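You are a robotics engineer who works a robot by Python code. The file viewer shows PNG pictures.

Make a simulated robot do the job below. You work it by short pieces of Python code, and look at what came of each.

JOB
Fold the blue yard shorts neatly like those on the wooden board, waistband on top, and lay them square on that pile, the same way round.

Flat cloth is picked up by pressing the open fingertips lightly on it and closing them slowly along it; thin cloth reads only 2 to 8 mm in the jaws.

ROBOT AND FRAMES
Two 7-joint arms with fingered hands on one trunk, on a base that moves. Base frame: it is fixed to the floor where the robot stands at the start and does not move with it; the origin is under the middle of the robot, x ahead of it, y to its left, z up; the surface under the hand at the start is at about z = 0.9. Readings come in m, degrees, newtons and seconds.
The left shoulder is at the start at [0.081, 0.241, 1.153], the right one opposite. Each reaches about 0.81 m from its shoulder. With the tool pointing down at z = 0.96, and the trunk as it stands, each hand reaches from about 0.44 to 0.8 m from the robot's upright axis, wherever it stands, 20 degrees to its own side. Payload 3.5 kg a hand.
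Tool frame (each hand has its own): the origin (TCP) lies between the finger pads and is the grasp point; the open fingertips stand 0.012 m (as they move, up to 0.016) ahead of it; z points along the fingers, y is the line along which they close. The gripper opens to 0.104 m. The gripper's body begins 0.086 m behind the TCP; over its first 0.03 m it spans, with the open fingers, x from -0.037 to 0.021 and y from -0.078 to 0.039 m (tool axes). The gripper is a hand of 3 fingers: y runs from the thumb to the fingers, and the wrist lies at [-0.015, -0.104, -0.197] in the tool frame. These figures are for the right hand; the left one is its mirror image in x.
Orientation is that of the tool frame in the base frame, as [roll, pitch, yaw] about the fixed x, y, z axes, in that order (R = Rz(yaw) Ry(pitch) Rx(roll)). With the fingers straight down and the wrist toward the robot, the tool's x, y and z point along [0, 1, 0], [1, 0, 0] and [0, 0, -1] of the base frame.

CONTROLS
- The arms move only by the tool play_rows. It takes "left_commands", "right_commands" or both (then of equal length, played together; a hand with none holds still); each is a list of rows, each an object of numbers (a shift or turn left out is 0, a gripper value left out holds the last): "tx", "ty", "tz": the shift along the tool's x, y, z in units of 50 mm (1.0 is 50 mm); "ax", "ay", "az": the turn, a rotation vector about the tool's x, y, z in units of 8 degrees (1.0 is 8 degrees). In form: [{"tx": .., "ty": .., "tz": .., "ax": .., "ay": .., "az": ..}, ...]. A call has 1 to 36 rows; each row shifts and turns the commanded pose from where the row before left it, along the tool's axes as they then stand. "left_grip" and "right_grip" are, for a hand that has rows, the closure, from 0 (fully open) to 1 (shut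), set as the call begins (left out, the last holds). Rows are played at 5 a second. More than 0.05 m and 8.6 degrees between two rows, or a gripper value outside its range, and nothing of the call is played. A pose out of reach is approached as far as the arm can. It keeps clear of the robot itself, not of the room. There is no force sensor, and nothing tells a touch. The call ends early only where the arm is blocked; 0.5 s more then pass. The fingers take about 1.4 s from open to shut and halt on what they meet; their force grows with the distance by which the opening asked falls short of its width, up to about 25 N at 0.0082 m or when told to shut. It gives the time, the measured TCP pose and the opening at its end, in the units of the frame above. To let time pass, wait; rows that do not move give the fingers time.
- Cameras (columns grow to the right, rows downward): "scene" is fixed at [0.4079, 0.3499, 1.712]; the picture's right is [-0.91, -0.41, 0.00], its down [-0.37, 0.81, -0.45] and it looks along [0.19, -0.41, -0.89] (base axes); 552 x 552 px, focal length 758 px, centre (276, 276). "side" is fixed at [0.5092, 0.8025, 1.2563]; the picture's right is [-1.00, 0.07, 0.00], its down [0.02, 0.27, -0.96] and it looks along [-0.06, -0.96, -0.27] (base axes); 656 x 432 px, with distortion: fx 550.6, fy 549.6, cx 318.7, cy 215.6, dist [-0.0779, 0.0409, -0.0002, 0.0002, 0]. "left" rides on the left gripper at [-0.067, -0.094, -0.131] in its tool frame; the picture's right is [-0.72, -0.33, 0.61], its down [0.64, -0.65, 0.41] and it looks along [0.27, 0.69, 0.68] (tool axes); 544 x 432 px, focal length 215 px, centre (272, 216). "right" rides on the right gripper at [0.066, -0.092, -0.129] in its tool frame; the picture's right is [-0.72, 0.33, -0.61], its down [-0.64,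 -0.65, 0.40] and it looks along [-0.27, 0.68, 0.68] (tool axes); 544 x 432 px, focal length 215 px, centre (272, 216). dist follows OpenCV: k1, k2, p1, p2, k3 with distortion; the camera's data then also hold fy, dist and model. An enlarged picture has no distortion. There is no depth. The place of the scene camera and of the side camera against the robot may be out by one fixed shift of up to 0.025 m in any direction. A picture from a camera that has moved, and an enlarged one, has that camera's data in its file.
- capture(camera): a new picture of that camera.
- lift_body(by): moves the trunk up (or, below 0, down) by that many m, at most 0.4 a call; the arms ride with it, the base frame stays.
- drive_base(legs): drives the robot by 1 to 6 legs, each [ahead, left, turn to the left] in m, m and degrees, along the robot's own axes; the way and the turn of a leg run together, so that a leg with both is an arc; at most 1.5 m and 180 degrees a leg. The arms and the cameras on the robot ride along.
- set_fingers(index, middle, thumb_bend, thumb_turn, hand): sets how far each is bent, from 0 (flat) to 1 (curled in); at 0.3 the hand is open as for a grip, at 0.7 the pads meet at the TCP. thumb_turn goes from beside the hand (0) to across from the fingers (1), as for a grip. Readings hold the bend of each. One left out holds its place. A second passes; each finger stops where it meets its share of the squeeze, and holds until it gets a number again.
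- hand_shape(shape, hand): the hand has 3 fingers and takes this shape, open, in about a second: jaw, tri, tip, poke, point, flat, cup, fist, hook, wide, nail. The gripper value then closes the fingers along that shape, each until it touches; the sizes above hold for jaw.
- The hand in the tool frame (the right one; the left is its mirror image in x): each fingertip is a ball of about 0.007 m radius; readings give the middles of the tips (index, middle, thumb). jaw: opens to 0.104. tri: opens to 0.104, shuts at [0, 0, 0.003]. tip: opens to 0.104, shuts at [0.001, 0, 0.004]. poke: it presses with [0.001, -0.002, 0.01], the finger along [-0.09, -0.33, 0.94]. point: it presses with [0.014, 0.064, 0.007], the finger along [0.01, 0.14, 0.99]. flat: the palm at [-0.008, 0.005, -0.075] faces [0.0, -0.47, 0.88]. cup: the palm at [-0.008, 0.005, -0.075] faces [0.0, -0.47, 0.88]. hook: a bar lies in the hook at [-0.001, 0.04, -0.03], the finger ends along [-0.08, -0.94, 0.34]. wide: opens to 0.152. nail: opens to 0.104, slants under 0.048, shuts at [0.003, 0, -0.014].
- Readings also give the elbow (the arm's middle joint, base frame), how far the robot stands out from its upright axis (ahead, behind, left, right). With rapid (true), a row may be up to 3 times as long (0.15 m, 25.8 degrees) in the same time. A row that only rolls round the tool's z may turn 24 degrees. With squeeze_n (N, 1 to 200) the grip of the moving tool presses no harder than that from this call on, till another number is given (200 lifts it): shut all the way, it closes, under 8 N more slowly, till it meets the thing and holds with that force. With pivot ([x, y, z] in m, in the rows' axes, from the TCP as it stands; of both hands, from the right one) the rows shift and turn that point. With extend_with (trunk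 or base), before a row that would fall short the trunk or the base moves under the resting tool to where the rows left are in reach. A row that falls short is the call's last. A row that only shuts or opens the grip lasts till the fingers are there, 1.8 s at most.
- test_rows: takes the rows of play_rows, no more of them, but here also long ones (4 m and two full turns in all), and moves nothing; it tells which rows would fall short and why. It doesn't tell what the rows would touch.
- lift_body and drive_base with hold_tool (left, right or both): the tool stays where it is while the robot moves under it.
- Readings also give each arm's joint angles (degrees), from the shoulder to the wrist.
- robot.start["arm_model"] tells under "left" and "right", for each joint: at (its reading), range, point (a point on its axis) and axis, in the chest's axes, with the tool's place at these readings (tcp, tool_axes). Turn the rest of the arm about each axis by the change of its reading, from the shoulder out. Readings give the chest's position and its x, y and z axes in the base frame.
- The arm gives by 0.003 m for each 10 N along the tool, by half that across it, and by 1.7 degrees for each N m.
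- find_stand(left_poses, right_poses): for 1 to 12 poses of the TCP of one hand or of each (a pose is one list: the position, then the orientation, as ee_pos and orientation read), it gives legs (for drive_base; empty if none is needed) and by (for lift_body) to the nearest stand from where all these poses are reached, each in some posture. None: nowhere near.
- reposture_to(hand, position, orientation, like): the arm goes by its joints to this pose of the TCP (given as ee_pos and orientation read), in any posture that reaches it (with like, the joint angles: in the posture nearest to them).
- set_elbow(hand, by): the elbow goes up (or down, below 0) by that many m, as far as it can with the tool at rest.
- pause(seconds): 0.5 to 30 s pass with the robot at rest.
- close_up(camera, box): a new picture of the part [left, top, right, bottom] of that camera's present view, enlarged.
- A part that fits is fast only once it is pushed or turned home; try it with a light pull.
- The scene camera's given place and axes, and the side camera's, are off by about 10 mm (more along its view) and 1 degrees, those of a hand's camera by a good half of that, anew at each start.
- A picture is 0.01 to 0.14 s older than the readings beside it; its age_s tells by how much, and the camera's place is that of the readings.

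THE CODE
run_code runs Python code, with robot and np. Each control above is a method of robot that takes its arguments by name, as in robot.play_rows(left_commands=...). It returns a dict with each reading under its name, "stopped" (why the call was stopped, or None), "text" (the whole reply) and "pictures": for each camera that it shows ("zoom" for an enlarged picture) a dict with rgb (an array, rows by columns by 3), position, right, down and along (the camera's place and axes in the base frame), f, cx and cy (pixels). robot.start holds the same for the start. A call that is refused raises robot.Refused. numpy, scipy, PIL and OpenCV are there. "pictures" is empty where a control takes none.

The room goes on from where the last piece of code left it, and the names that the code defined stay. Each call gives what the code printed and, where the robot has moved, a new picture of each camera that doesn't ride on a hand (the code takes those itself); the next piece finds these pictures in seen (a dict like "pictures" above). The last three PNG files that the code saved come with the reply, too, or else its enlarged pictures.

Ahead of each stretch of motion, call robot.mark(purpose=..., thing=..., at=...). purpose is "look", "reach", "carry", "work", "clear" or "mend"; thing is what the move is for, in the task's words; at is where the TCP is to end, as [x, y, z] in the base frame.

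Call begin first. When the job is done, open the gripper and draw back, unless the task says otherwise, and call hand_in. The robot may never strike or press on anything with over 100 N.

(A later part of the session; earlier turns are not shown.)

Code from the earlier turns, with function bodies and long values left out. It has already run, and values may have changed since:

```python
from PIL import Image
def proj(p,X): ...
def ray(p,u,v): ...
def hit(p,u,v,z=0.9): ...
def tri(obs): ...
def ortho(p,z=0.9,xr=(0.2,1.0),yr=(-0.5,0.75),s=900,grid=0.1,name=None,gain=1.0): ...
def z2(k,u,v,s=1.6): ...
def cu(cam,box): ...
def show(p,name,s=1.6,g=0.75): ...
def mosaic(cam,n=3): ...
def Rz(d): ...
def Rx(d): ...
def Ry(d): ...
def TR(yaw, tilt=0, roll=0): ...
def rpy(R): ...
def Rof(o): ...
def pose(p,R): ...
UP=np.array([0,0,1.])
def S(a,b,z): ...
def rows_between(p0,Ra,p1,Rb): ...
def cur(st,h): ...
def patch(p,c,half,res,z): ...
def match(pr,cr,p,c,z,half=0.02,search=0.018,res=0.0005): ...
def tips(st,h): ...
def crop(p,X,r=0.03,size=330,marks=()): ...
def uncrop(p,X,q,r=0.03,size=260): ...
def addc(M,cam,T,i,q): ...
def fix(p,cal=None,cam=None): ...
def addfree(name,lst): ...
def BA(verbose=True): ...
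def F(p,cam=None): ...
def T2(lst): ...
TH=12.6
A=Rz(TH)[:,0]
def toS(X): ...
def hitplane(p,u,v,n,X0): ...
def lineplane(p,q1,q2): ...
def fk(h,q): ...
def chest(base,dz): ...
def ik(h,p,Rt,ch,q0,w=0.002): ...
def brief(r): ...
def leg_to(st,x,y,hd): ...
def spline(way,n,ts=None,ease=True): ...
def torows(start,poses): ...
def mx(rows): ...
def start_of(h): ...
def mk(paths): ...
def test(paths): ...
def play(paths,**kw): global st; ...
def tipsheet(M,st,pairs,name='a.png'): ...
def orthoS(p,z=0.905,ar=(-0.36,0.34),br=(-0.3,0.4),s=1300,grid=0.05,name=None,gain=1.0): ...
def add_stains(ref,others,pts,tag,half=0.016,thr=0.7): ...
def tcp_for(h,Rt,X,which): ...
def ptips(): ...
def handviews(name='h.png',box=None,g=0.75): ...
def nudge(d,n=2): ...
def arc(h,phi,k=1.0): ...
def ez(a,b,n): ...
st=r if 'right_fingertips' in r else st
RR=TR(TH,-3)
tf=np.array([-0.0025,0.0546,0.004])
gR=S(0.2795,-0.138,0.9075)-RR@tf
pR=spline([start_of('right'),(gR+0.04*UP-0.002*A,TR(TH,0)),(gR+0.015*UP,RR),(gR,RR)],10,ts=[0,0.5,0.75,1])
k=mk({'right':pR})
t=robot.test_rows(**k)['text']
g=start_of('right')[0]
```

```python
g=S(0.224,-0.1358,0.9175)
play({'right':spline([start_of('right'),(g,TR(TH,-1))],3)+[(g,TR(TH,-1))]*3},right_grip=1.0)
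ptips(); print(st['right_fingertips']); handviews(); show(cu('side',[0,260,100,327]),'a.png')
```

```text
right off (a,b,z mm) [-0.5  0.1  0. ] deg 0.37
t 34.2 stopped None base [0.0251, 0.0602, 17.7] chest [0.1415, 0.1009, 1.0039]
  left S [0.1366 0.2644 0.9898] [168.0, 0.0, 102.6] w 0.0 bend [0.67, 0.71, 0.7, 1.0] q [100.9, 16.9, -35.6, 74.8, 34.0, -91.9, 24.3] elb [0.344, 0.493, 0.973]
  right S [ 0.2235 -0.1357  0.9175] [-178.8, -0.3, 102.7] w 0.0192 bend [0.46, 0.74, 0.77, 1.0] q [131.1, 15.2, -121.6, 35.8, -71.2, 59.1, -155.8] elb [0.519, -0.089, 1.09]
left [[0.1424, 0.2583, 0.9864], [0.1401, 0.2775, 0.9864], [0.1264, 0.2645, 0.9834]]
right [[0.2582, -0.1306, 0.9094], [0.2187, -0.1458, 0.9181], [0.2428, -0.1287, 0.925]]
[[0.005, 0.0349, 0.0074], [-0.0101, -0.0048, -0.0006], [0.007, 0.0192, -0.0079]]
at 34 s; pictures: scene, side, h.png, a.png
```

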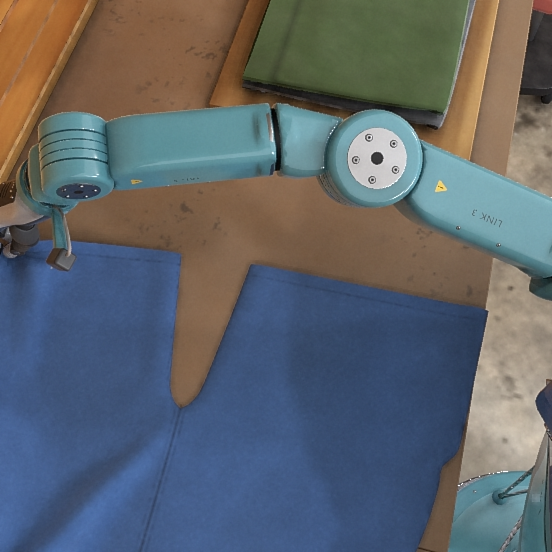

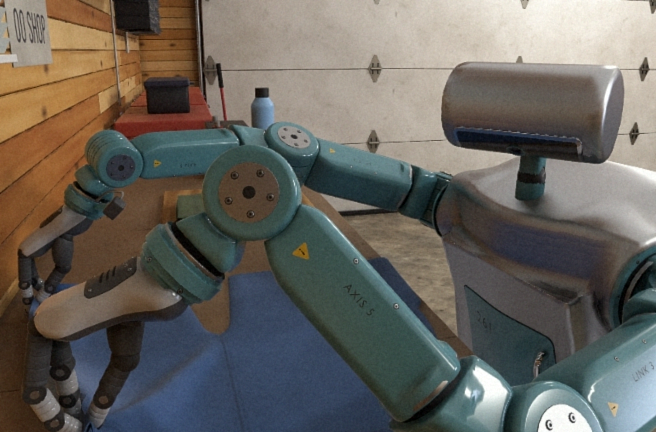

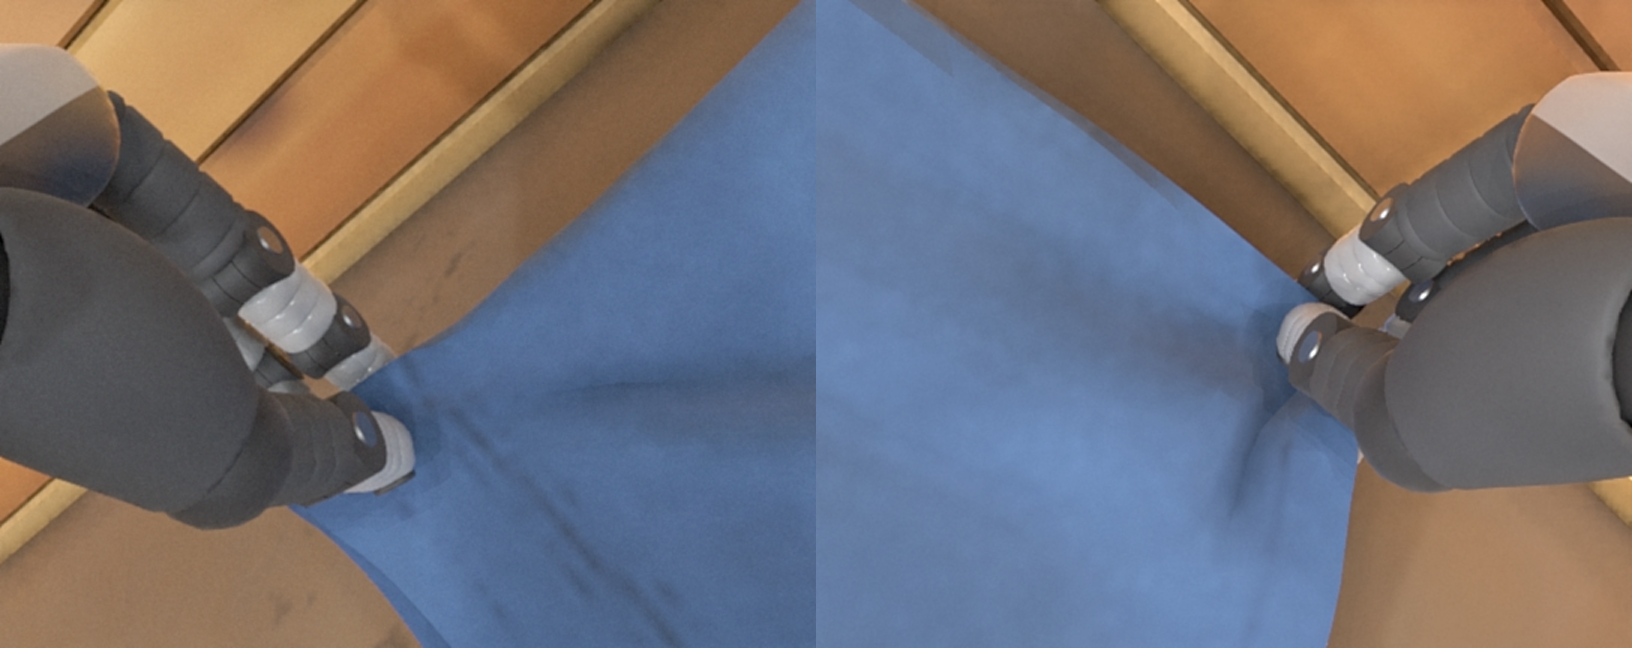

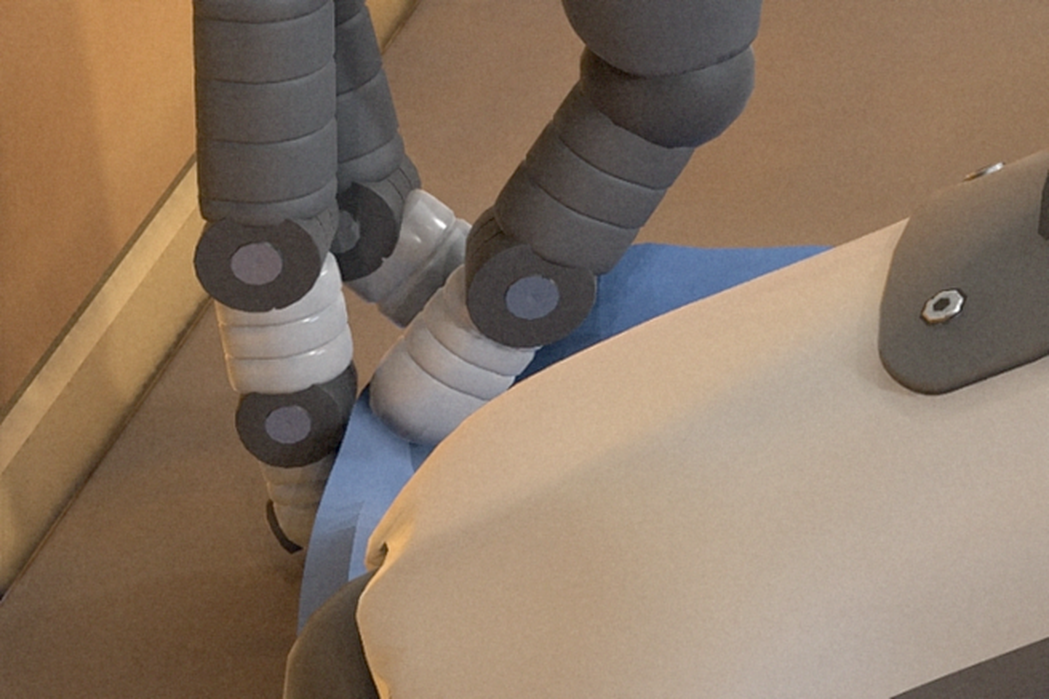

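```python
st=robot.pause(seconds=0.5); brief(st); ptips(); print(st['right_fingertips']); handviews(); show(cu('side',[0,260,100,327]),'a.png'); show(cu('scene',[0,200,90,290]),'b.png')
```

```text
t 34.8 stopped None base [0.0251, 0.0602, 17.7] chest [0.1415, 0.1009, 1.0039]
  left S [0.1365 0.2644 0.9898] [168.0, 0.0, 102.6] w 0.0 bend [0.67, 0.71, 0.7, 1.0] q [100.9, 16.9, -35.6, 74.8, 34.0, -91.9, 24.3] elb [0.344, 0.493, 0.973]
  right S [ 0.2236 -0.1358  0.9176] [-178.8, -0.3, 102.7] w 0.0184 bend [0.46, 0.74, 0.77, 1.0] q [131.1, 15.2, -121.7, 35.7, -71.2, 59.1, -155.8] elb [0.519, -0.089, 1.09]
left [[0.1423, 0.2583, 0.9864], [0.14, 0.2775, 0.9864], [0.1263, 0.2645, 0.9834]]
right [[0.2571, -0.1305, 0.9099], [0.217, -0.1458, 0.9175], [0.2433, -0.1312, 0.9253]]
[[0.0052, 0.0337, 0.007], [-0.01, -0.0066, 0.0002], [0.0046, 0.0196, -0.0081]]
at 35 s; pictures: scene, side, h.png, a.png, b.png
```

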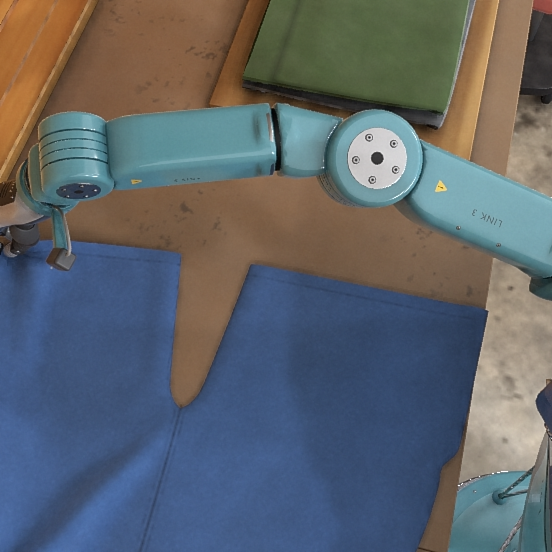

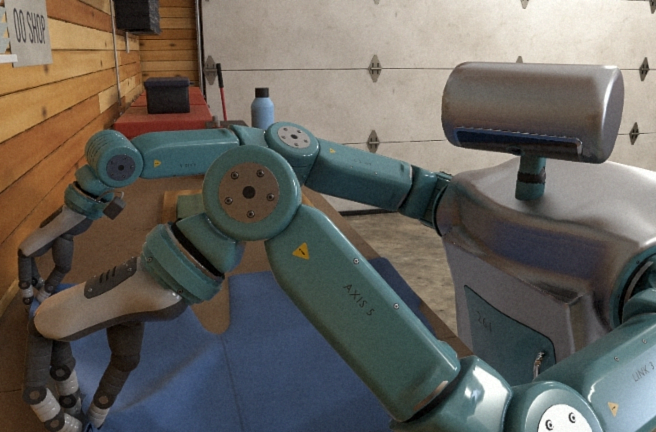

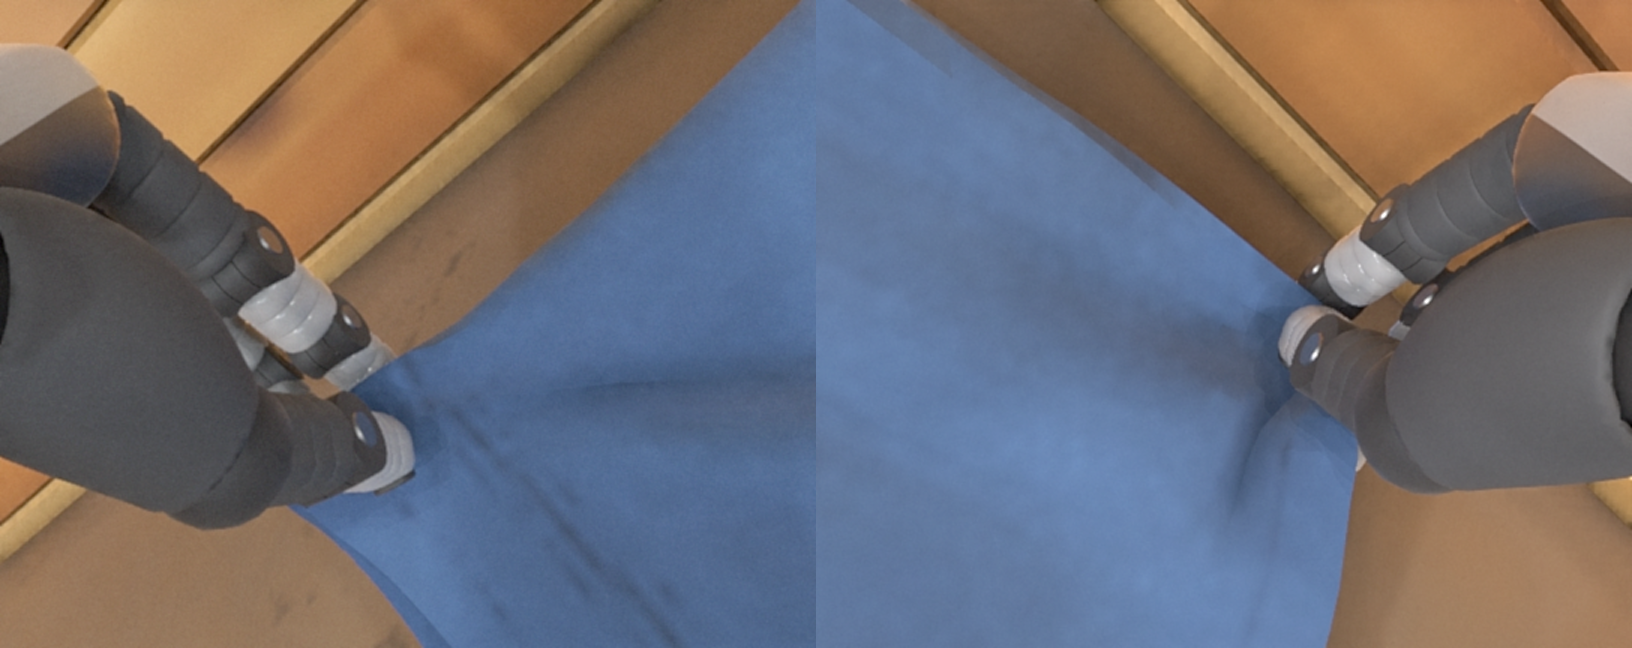

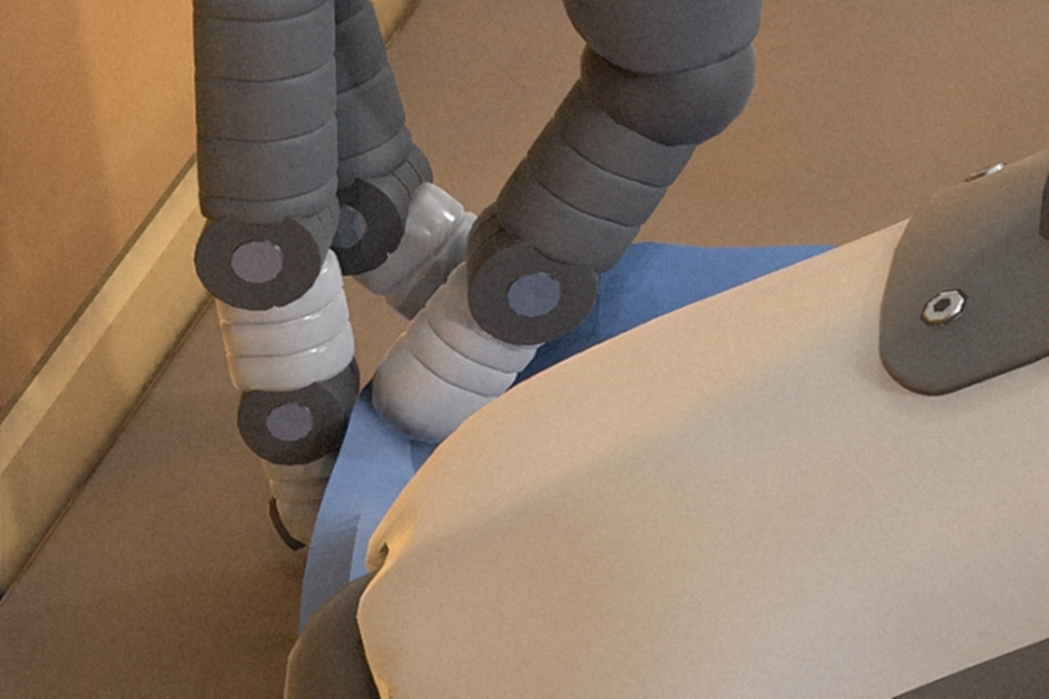

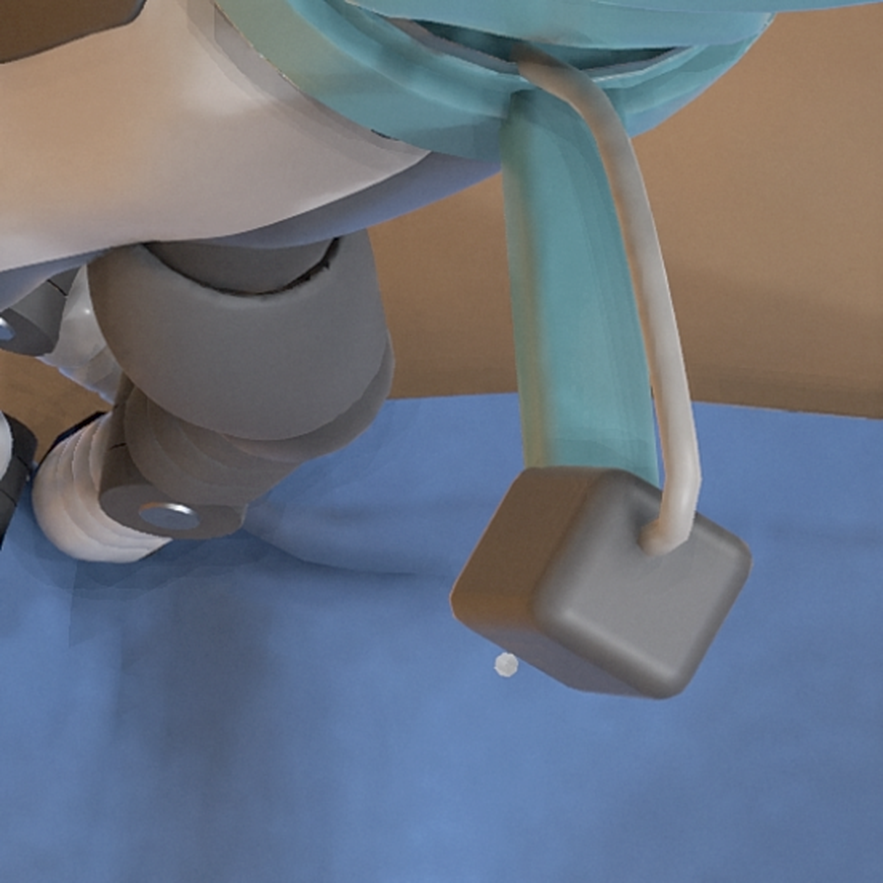

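```python
RR=TR(TH,-1); g=S(0.231,-0.135,0.9175)
play({'right':spline([start_of('right'),(g,RR)],3)+[(g,RR)]*3},right_grip=0.62)
ptips(); print(st['right_fingertips']); handviews(); show(cu('side',[0,260,100,327]),'a.png')
```

```text
right off (a,b,z mm) [-1.1 -0.1 -0.1] deg 0.36
t 36.3 stopped None base [0.0251, 0.0602, 17.7] chest [0.1415, 0.1009, 1.0039]
  left S [0.1364 0.2643 0.9898] [168.0, 0.0, 102.6] w 0.0 bend [0.67, 0.71, 0.7, 1.0] q [100.9, 16.9, -35.6, 74.8, 34.0, -91.9, 24.3] elb [0.344, 0.493, 0.973]
  right S [ 0.2299 -0.1351  0.9174] [-178.8, -0.3, 102.6] w 0.0405 bend [0.55, 0.55, 0.54, 1.0] q [129.0, 12.5, -120.4, 28.9, -70.1, 60.3, -159.5] elb [0.52, -0.074, 1.081]
left [[0.1423, 0.2582, 0.9864], [0.1399, 0.2774, 0.9864], [0.1262, 0.2644, 0.9834]]
right [[0.2562, -0.1291, 0.9124], [0.2569, -0.1464, 0.9124], [0.2014, -0.1346, 0.9147]]
[[0.006, 0.0264, 0.0045], [-0.0113, 0.0271, 0.0044], [0.0005, -0.0284, 0.0033]]
at 36 s; pictures: scene, side, h.png, a.png
```

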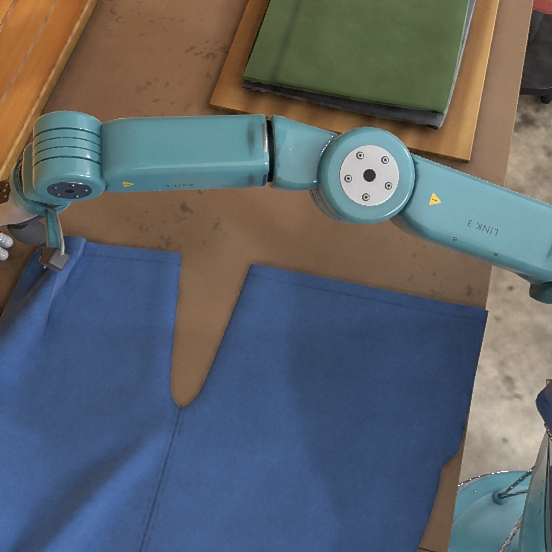

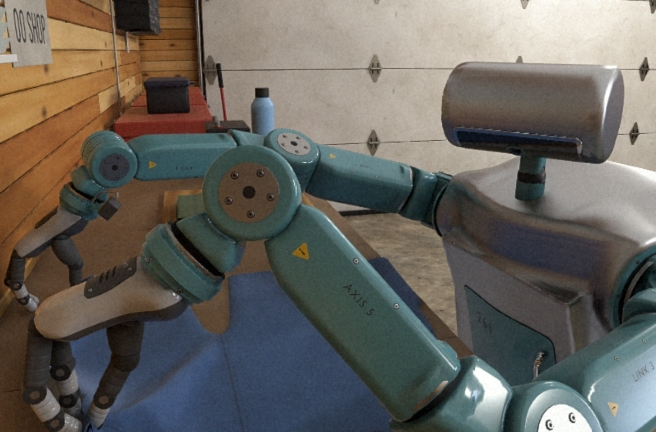

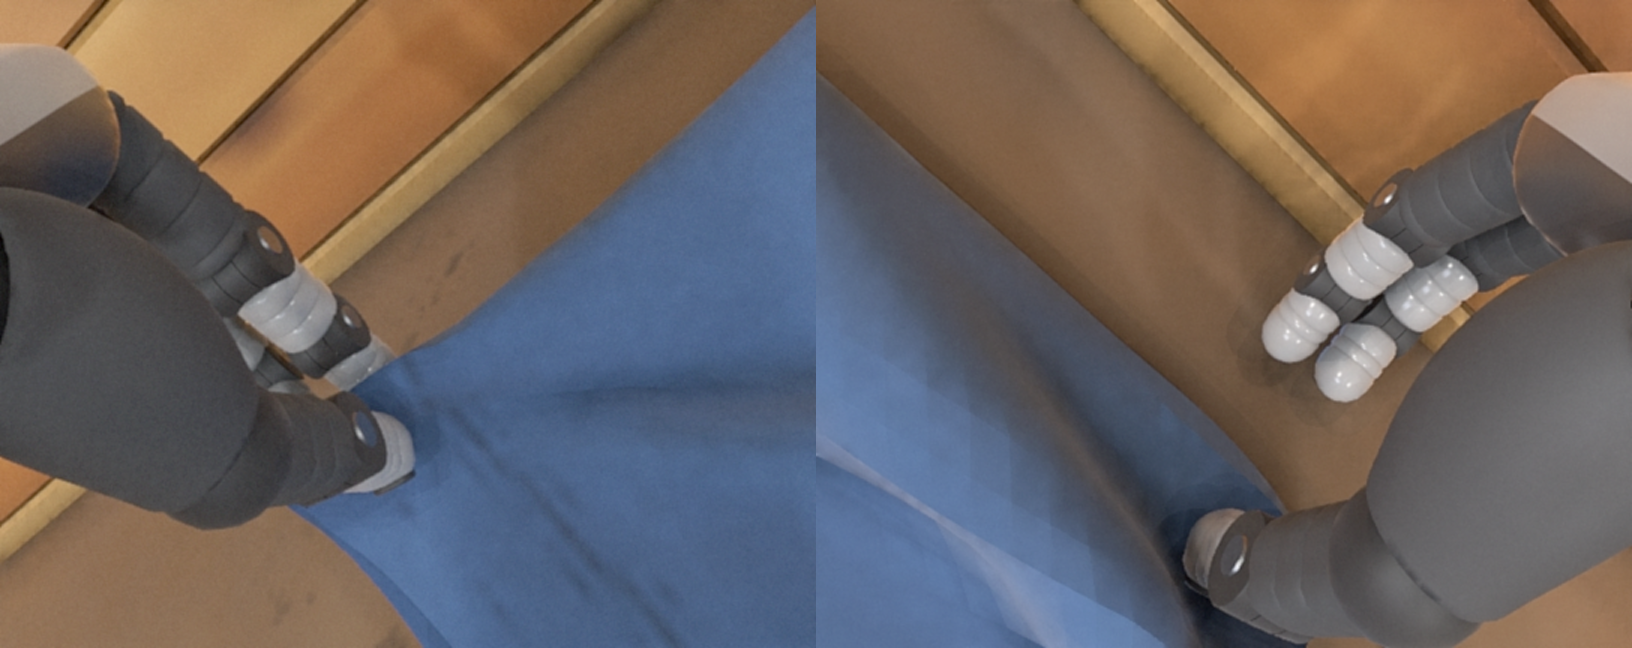

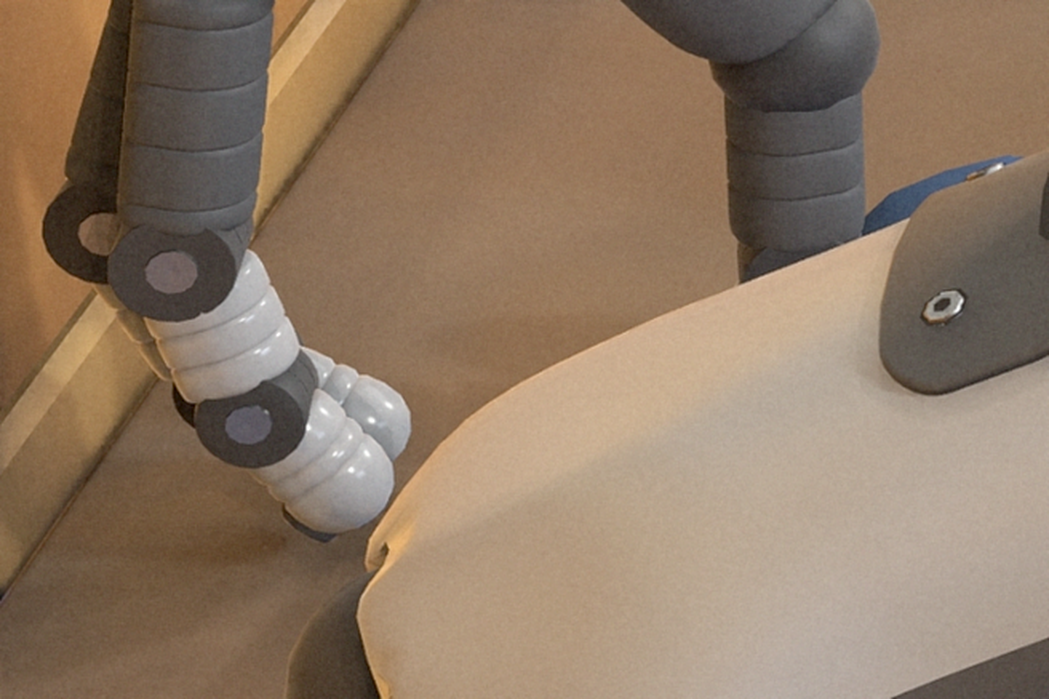

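```python
Mr=mosaic('right',2); Ms=mosaic('scene',2)
show(cu('scene',[0,200,160,360]),'a.png')
i1=orthoS(F(Mr),z=0.908,ar=(0.0,0.32),br=(-0.24,0.12),s=2200,grid=0.02,gain=1.2)
i2=orthoS(F(Ms),z=0.908,ar=(0.0,0.32),br=(-0.24,0.12),s=2200,grid=0.02,gain=1.2)
Image.fromarray(np.hstack([np.array(i1),np.array(i2)])).save('b.png')
Image.fromarray(Mr['rgb']).save('c.png')
```

```text
at 36 s; pictures: a.png, b.png, c.png
```

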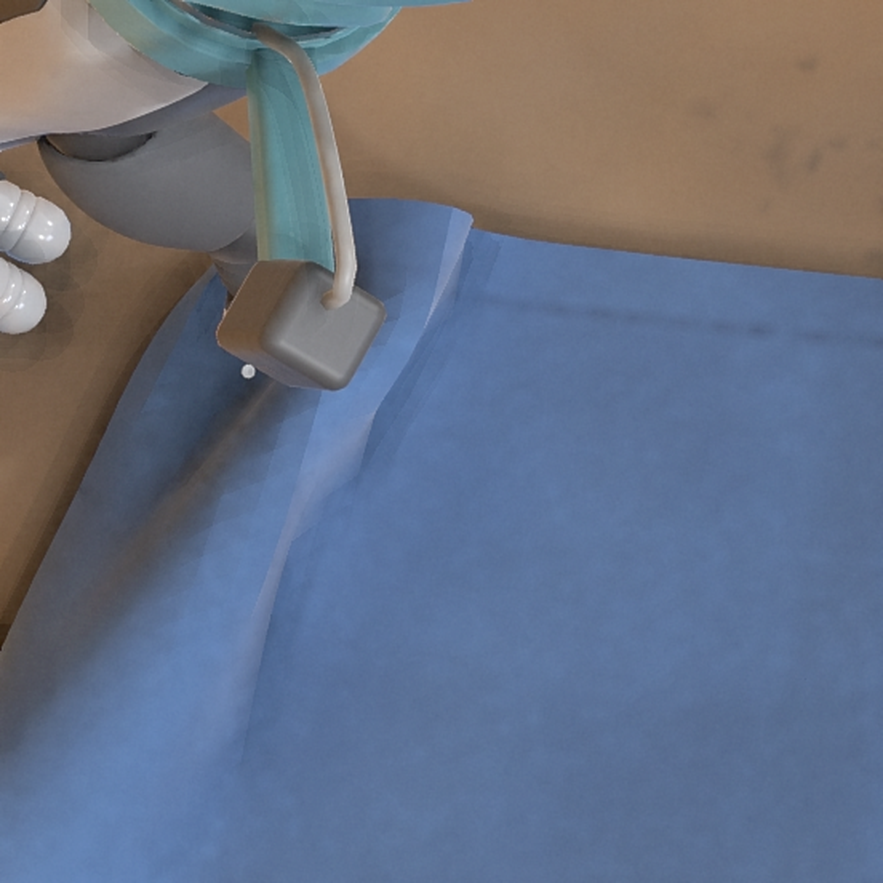

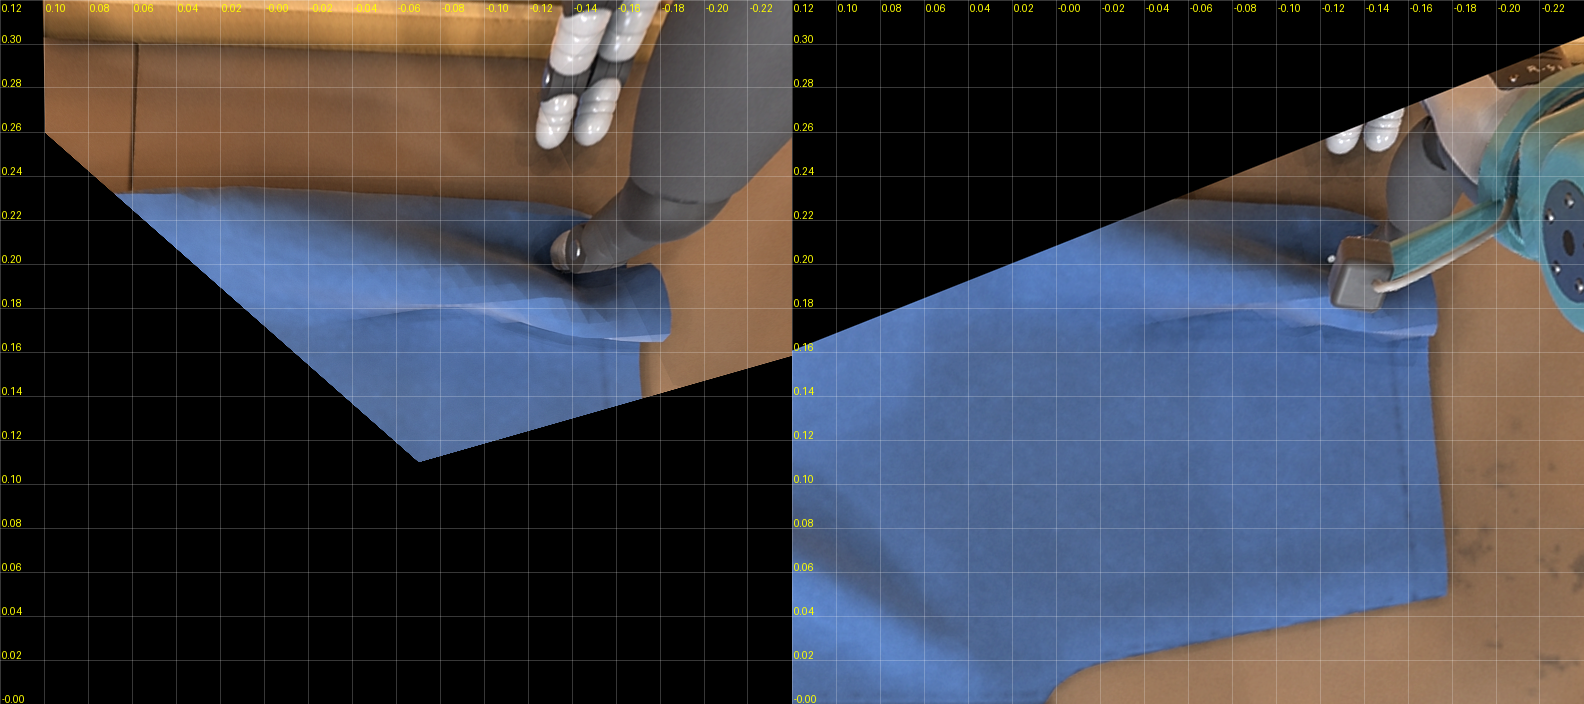

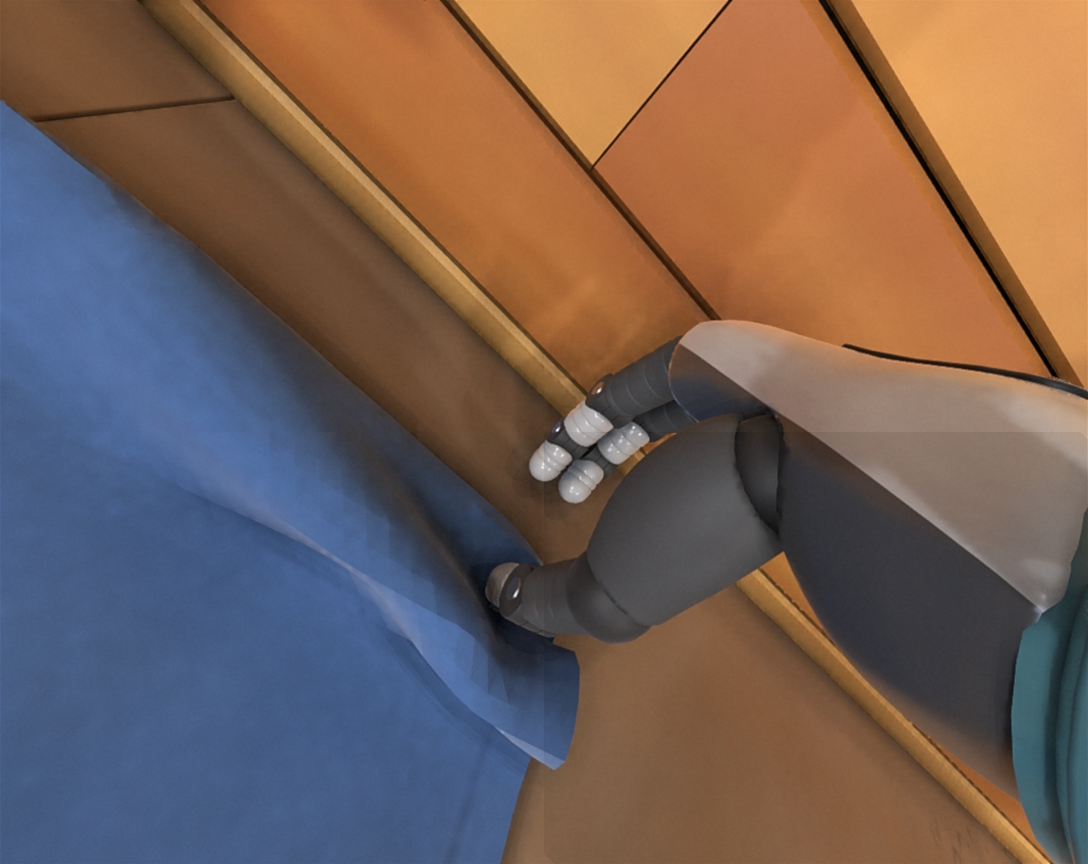

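```python
g=S(0.229,-0.135,0.940)
play({'right':spline([start_of('right'),(g,RR)],3)})
ptips(); handviews()
Mr=mosaic('right',2); Ms=mosaic('scene',2)
i1=orthoS(F(Mr),z=0.91,ar=(0.0,0.32),br=(-0.24,0.12),s=2200,grid=0.02,gain=1.2)
i2=orthoS(F(Ms),z=0.91,ar=(0.0,0.32),br=(-0.24,0.12),s=2200,grid=0.02,gain=1.2)
Image.fromarray(np.hstack([np.array(i1),np.array(i2)])).save('b.png')
```

```text
right off (a,b,z mm) [-0.9 -0.4  0.4] deg 0.36
t 37.5 stopped None base [0.0251, 0.0602, 17.7] chest [0.1415, 0.1008, 1.0039]
  left S [0.1364 0.2642 0.9898] [168.0, 0.0, 102.6] w 0.0 bend [0.67, 0.71, 0.7, 1.0] q [100.9, 16.9, -35.6, 74.8, 34.0, -91.9, 24.3] elb [0.344, 0.493, 0.973]
  right S [ 0.2281 -0.1354  0.9404] [-178.8, -0.3, 102.6] w 0.0401 bend [0.55, 0.55, 0.54, 1.0] q [129.8, 10.5, -119.1, 23.9, -69.2, 63.7, -162.7] elb [0.516, -0.064, 1.086]
left [[0.1422, 0.2581, 0.9864], [0.1399, 0.2773, 0.9864], [0.1262, 0.2643, 0.9834]]
right [[0.2544, -0.1294, 0.9354], [0.2551, -0.1467, 0.9354], [0.1996, -0.1349, 0.9377]]
at 38 s; pictures: scene, side, h.png, b.png
```

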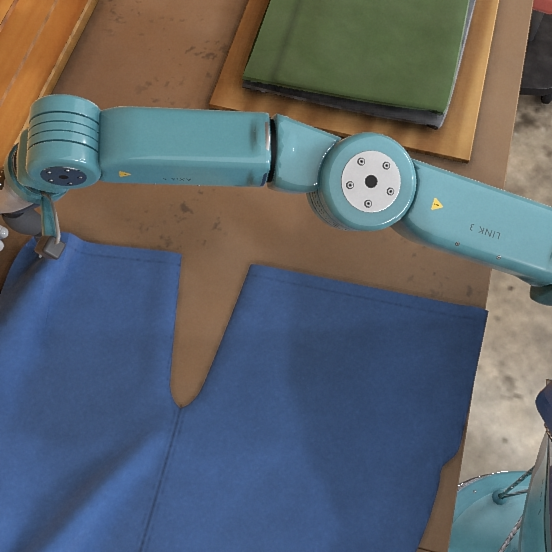

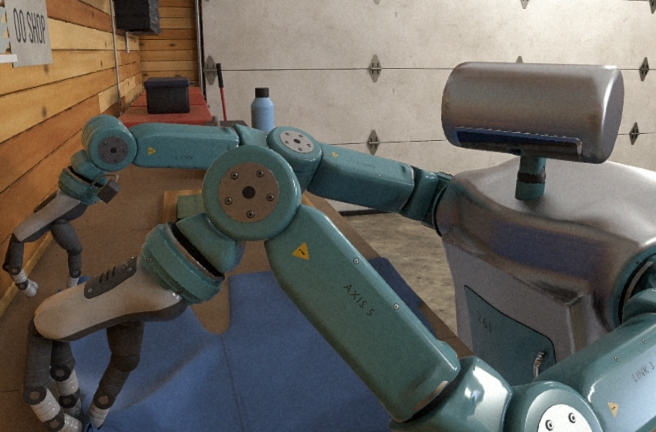

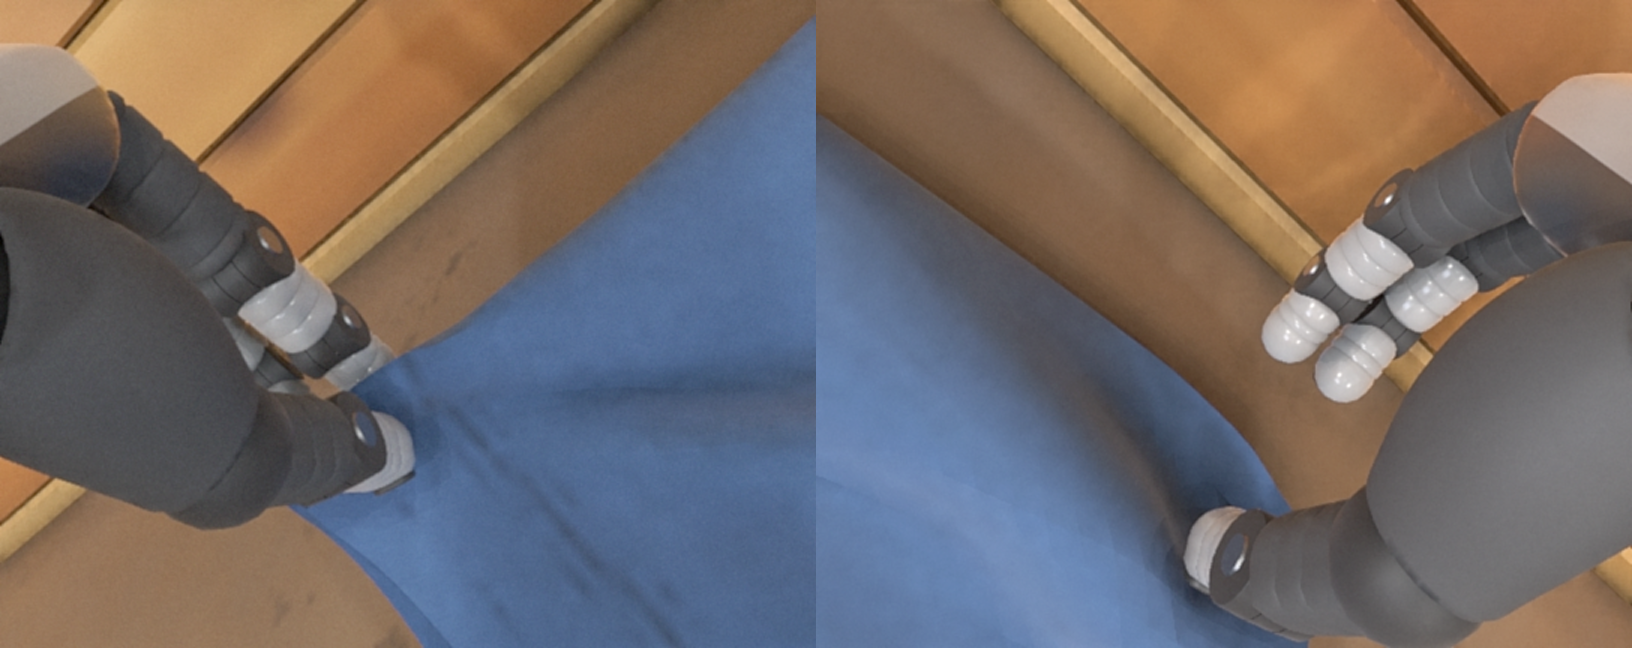

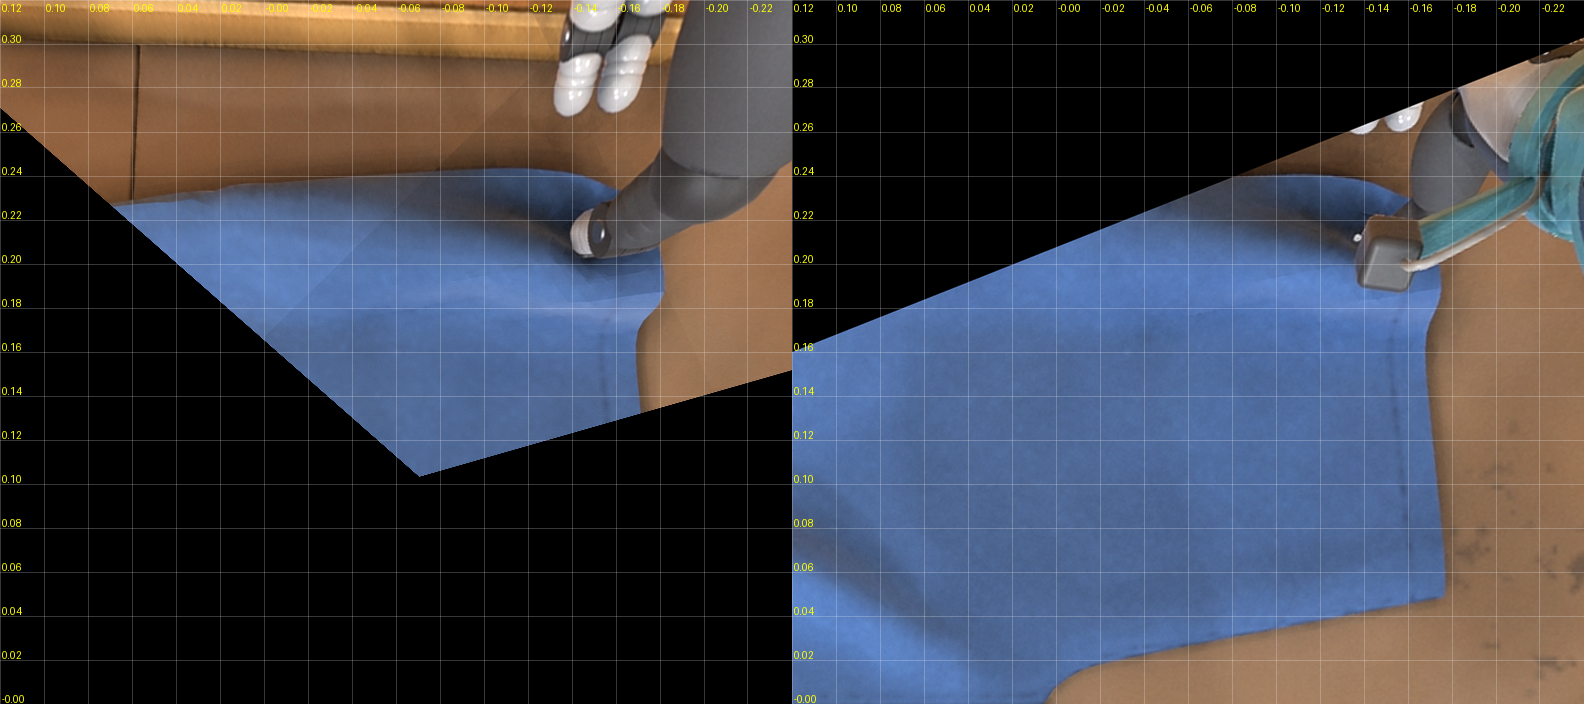

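```python
RR=TR(TH,-1.5); g=S(0.229,-0.134,0.9145)
play({'right':spline([start_of('right'),(g,RR)],4)}); ptips(); handviews('a.png')
ok=st['right_fingertips'][0][1]>0.02
play({'right':spline([start_of('right'),(g-0.018*A+0.001*UP,RR)],3,ease=False)+[(g-0.018*A+0.001*UP,RR)]*3},right_grip=1.0); ptips(); print(st['right_fingertips']); handviews()
show(cu('side',[20,260,120,327]),'c.png')
```

```text
right off (a,b,z mm) [-0.7 -0.6  0.5] deg 0.32
t 38.8 stopped None base [0.0251, 0.0602, 17.7] chest [0.1414, 0.101, 1.0039]
  left S [0.1365 0.2645 0.9898] [168.0, 0.0, 102.6] w 0.0 bend [0.67, 0.71, 0.7, 1.0] q [100.9, 16.9, -35.6, 74.8, 34.0, -91.9, 24.3] elb [0.344, 0.493, 0.973]
  right S [ 0.2283 -0.1346  0.915 ] [-178.2, -0.1, 102.6] w 0.0401 bend [0.55, 0.55, 0.54, 1.0] q [128.7, 12.4, -120.0, 28.9, -70.6, 60.8, -159.4] elb [0.52, -0.073, 1.08]
left [[0.1423, 0.2584, 0.9864], [0.14, 0.2776, 0.9864], [0.1263, 0.2646, 0.9834]]
right [[0.2546, -0.1285, 0.9097], [0.2553, -0.1458, 0.9097], [0.1999, -0.134, 0.9126]]
right off (a,b,z mm) [-0.5  0.1  0.5] deg 0.22
t 40.5 stopped None base [0.0251, 0.0602, 17.7] chest [0.1414, 0.1009, 1.0039]
  left S [0.1365 0.2644 0.9898] [168.0, 0.0, 102.6] w 0.0 bend [0.67, 0.71, 0.7, 1.0] q [100.9, 16.9, -35.6, 74.8, 34.0, -91.9, 24.3] elb [0.344, 0.493, 0.973]
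  right S [ 0.2105 -0.1339  0.916 ] [-178.3, -0.1, 102.6] w 0.0036 bend [0.69, 0.69, 0.66, 1.0] q [133.6, 18.4, -122.4, 44.5, -73.7, 58.4, -150.5] elb [0.517, -0.107, 1.0999]
left [[0.1423, 0.2583, 0.9864], [0.14, 0.2775, 0.9864], [0.1263, 0.2645, 0.9834]]
right [[0.2156, -0.1267, 0.9105], [0.2177, -0.1453, 0.9116], [0.1958, -0.1341, 0.9137]]
[[0.0072, 0.0053, 0.0054], [-0.0114, 0.0074, 0.0042], [-0.0002, -0.0146, 0.0027]]
at 41 s; pictures: scene, side, a.png, h.png, c.png
```

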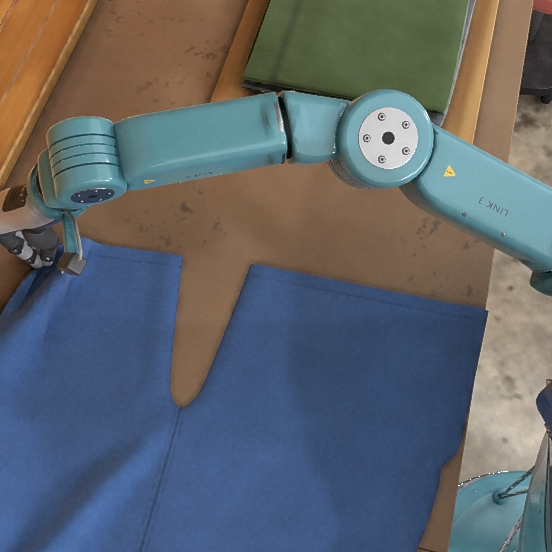

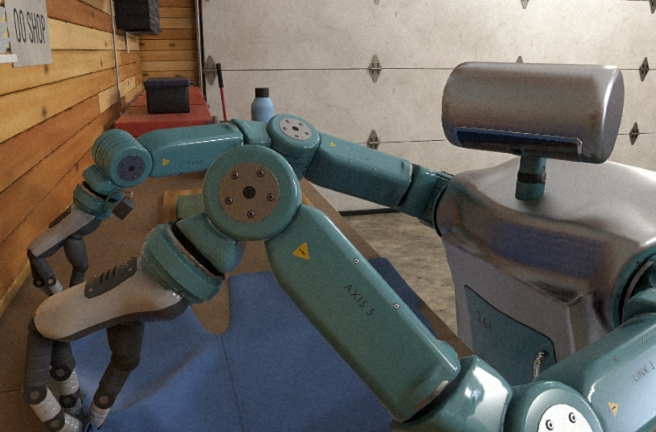

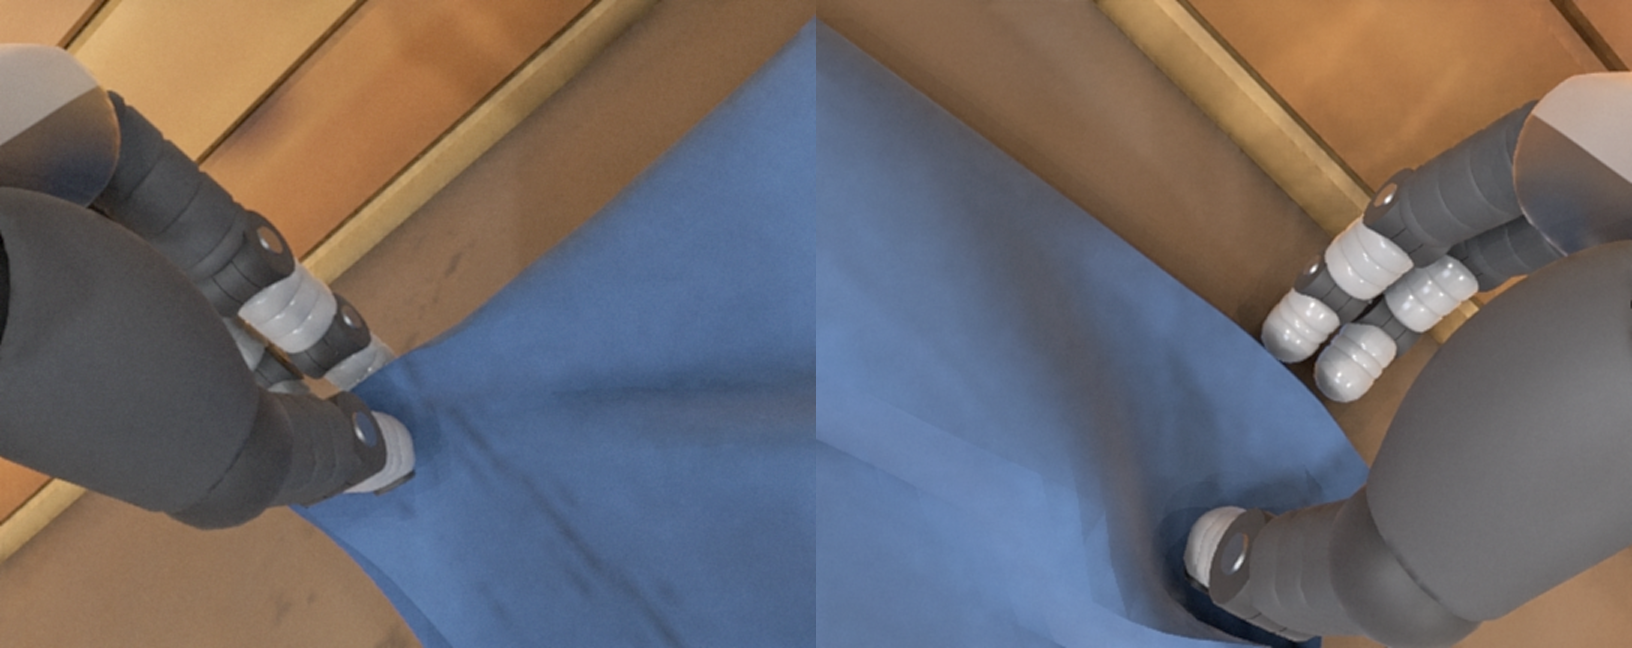

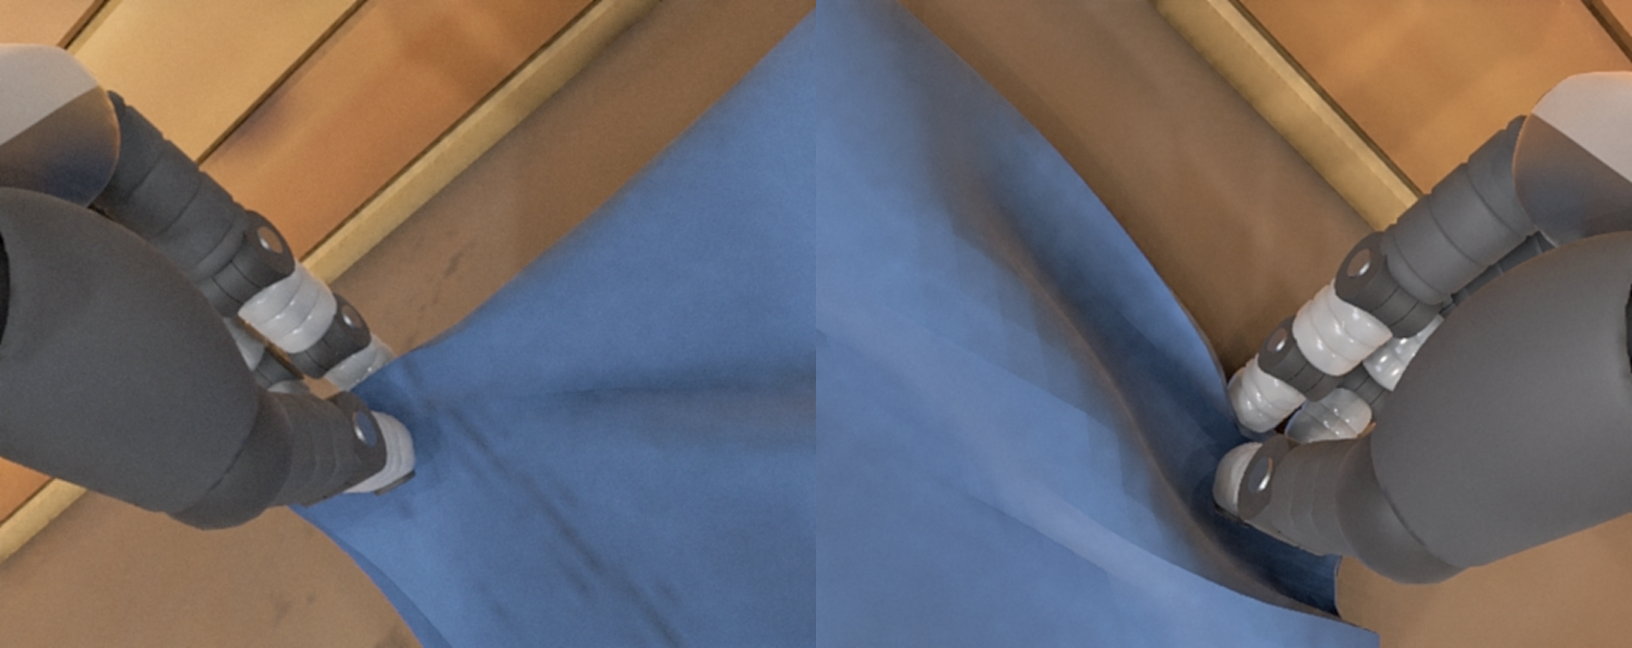

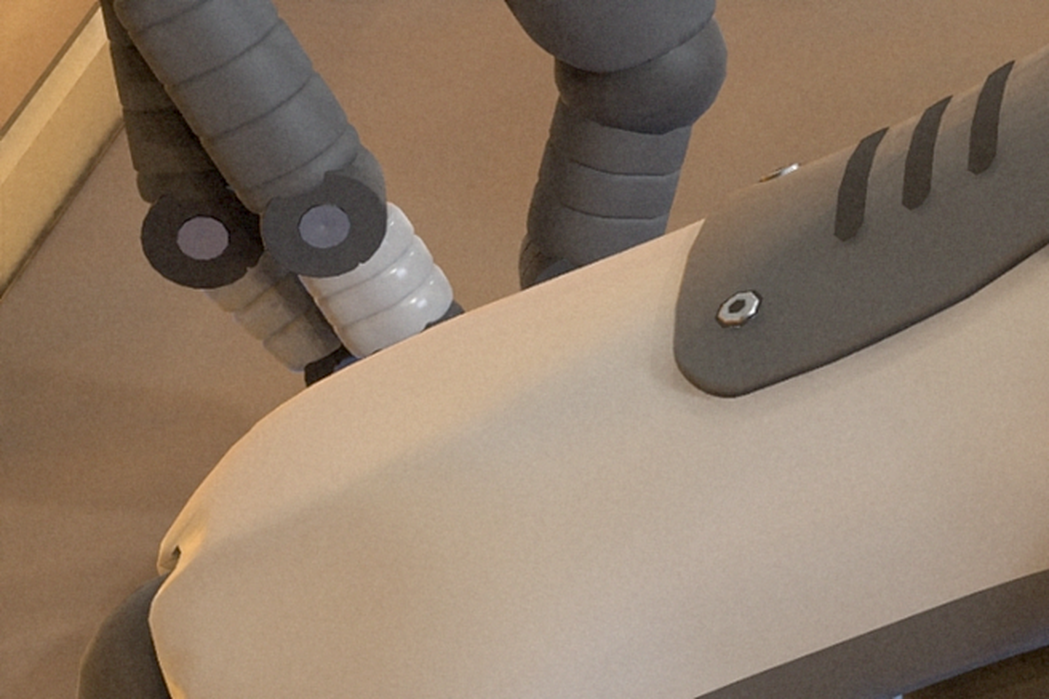

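```python
show(cu('right',[225,215,305,285]),'a.png',s=2,g=0.6); show(cu('scene',[0,215,90,305]),'b.png',g=0.6)
```

```text
at 41 s; pictures: a.png, b.png
```

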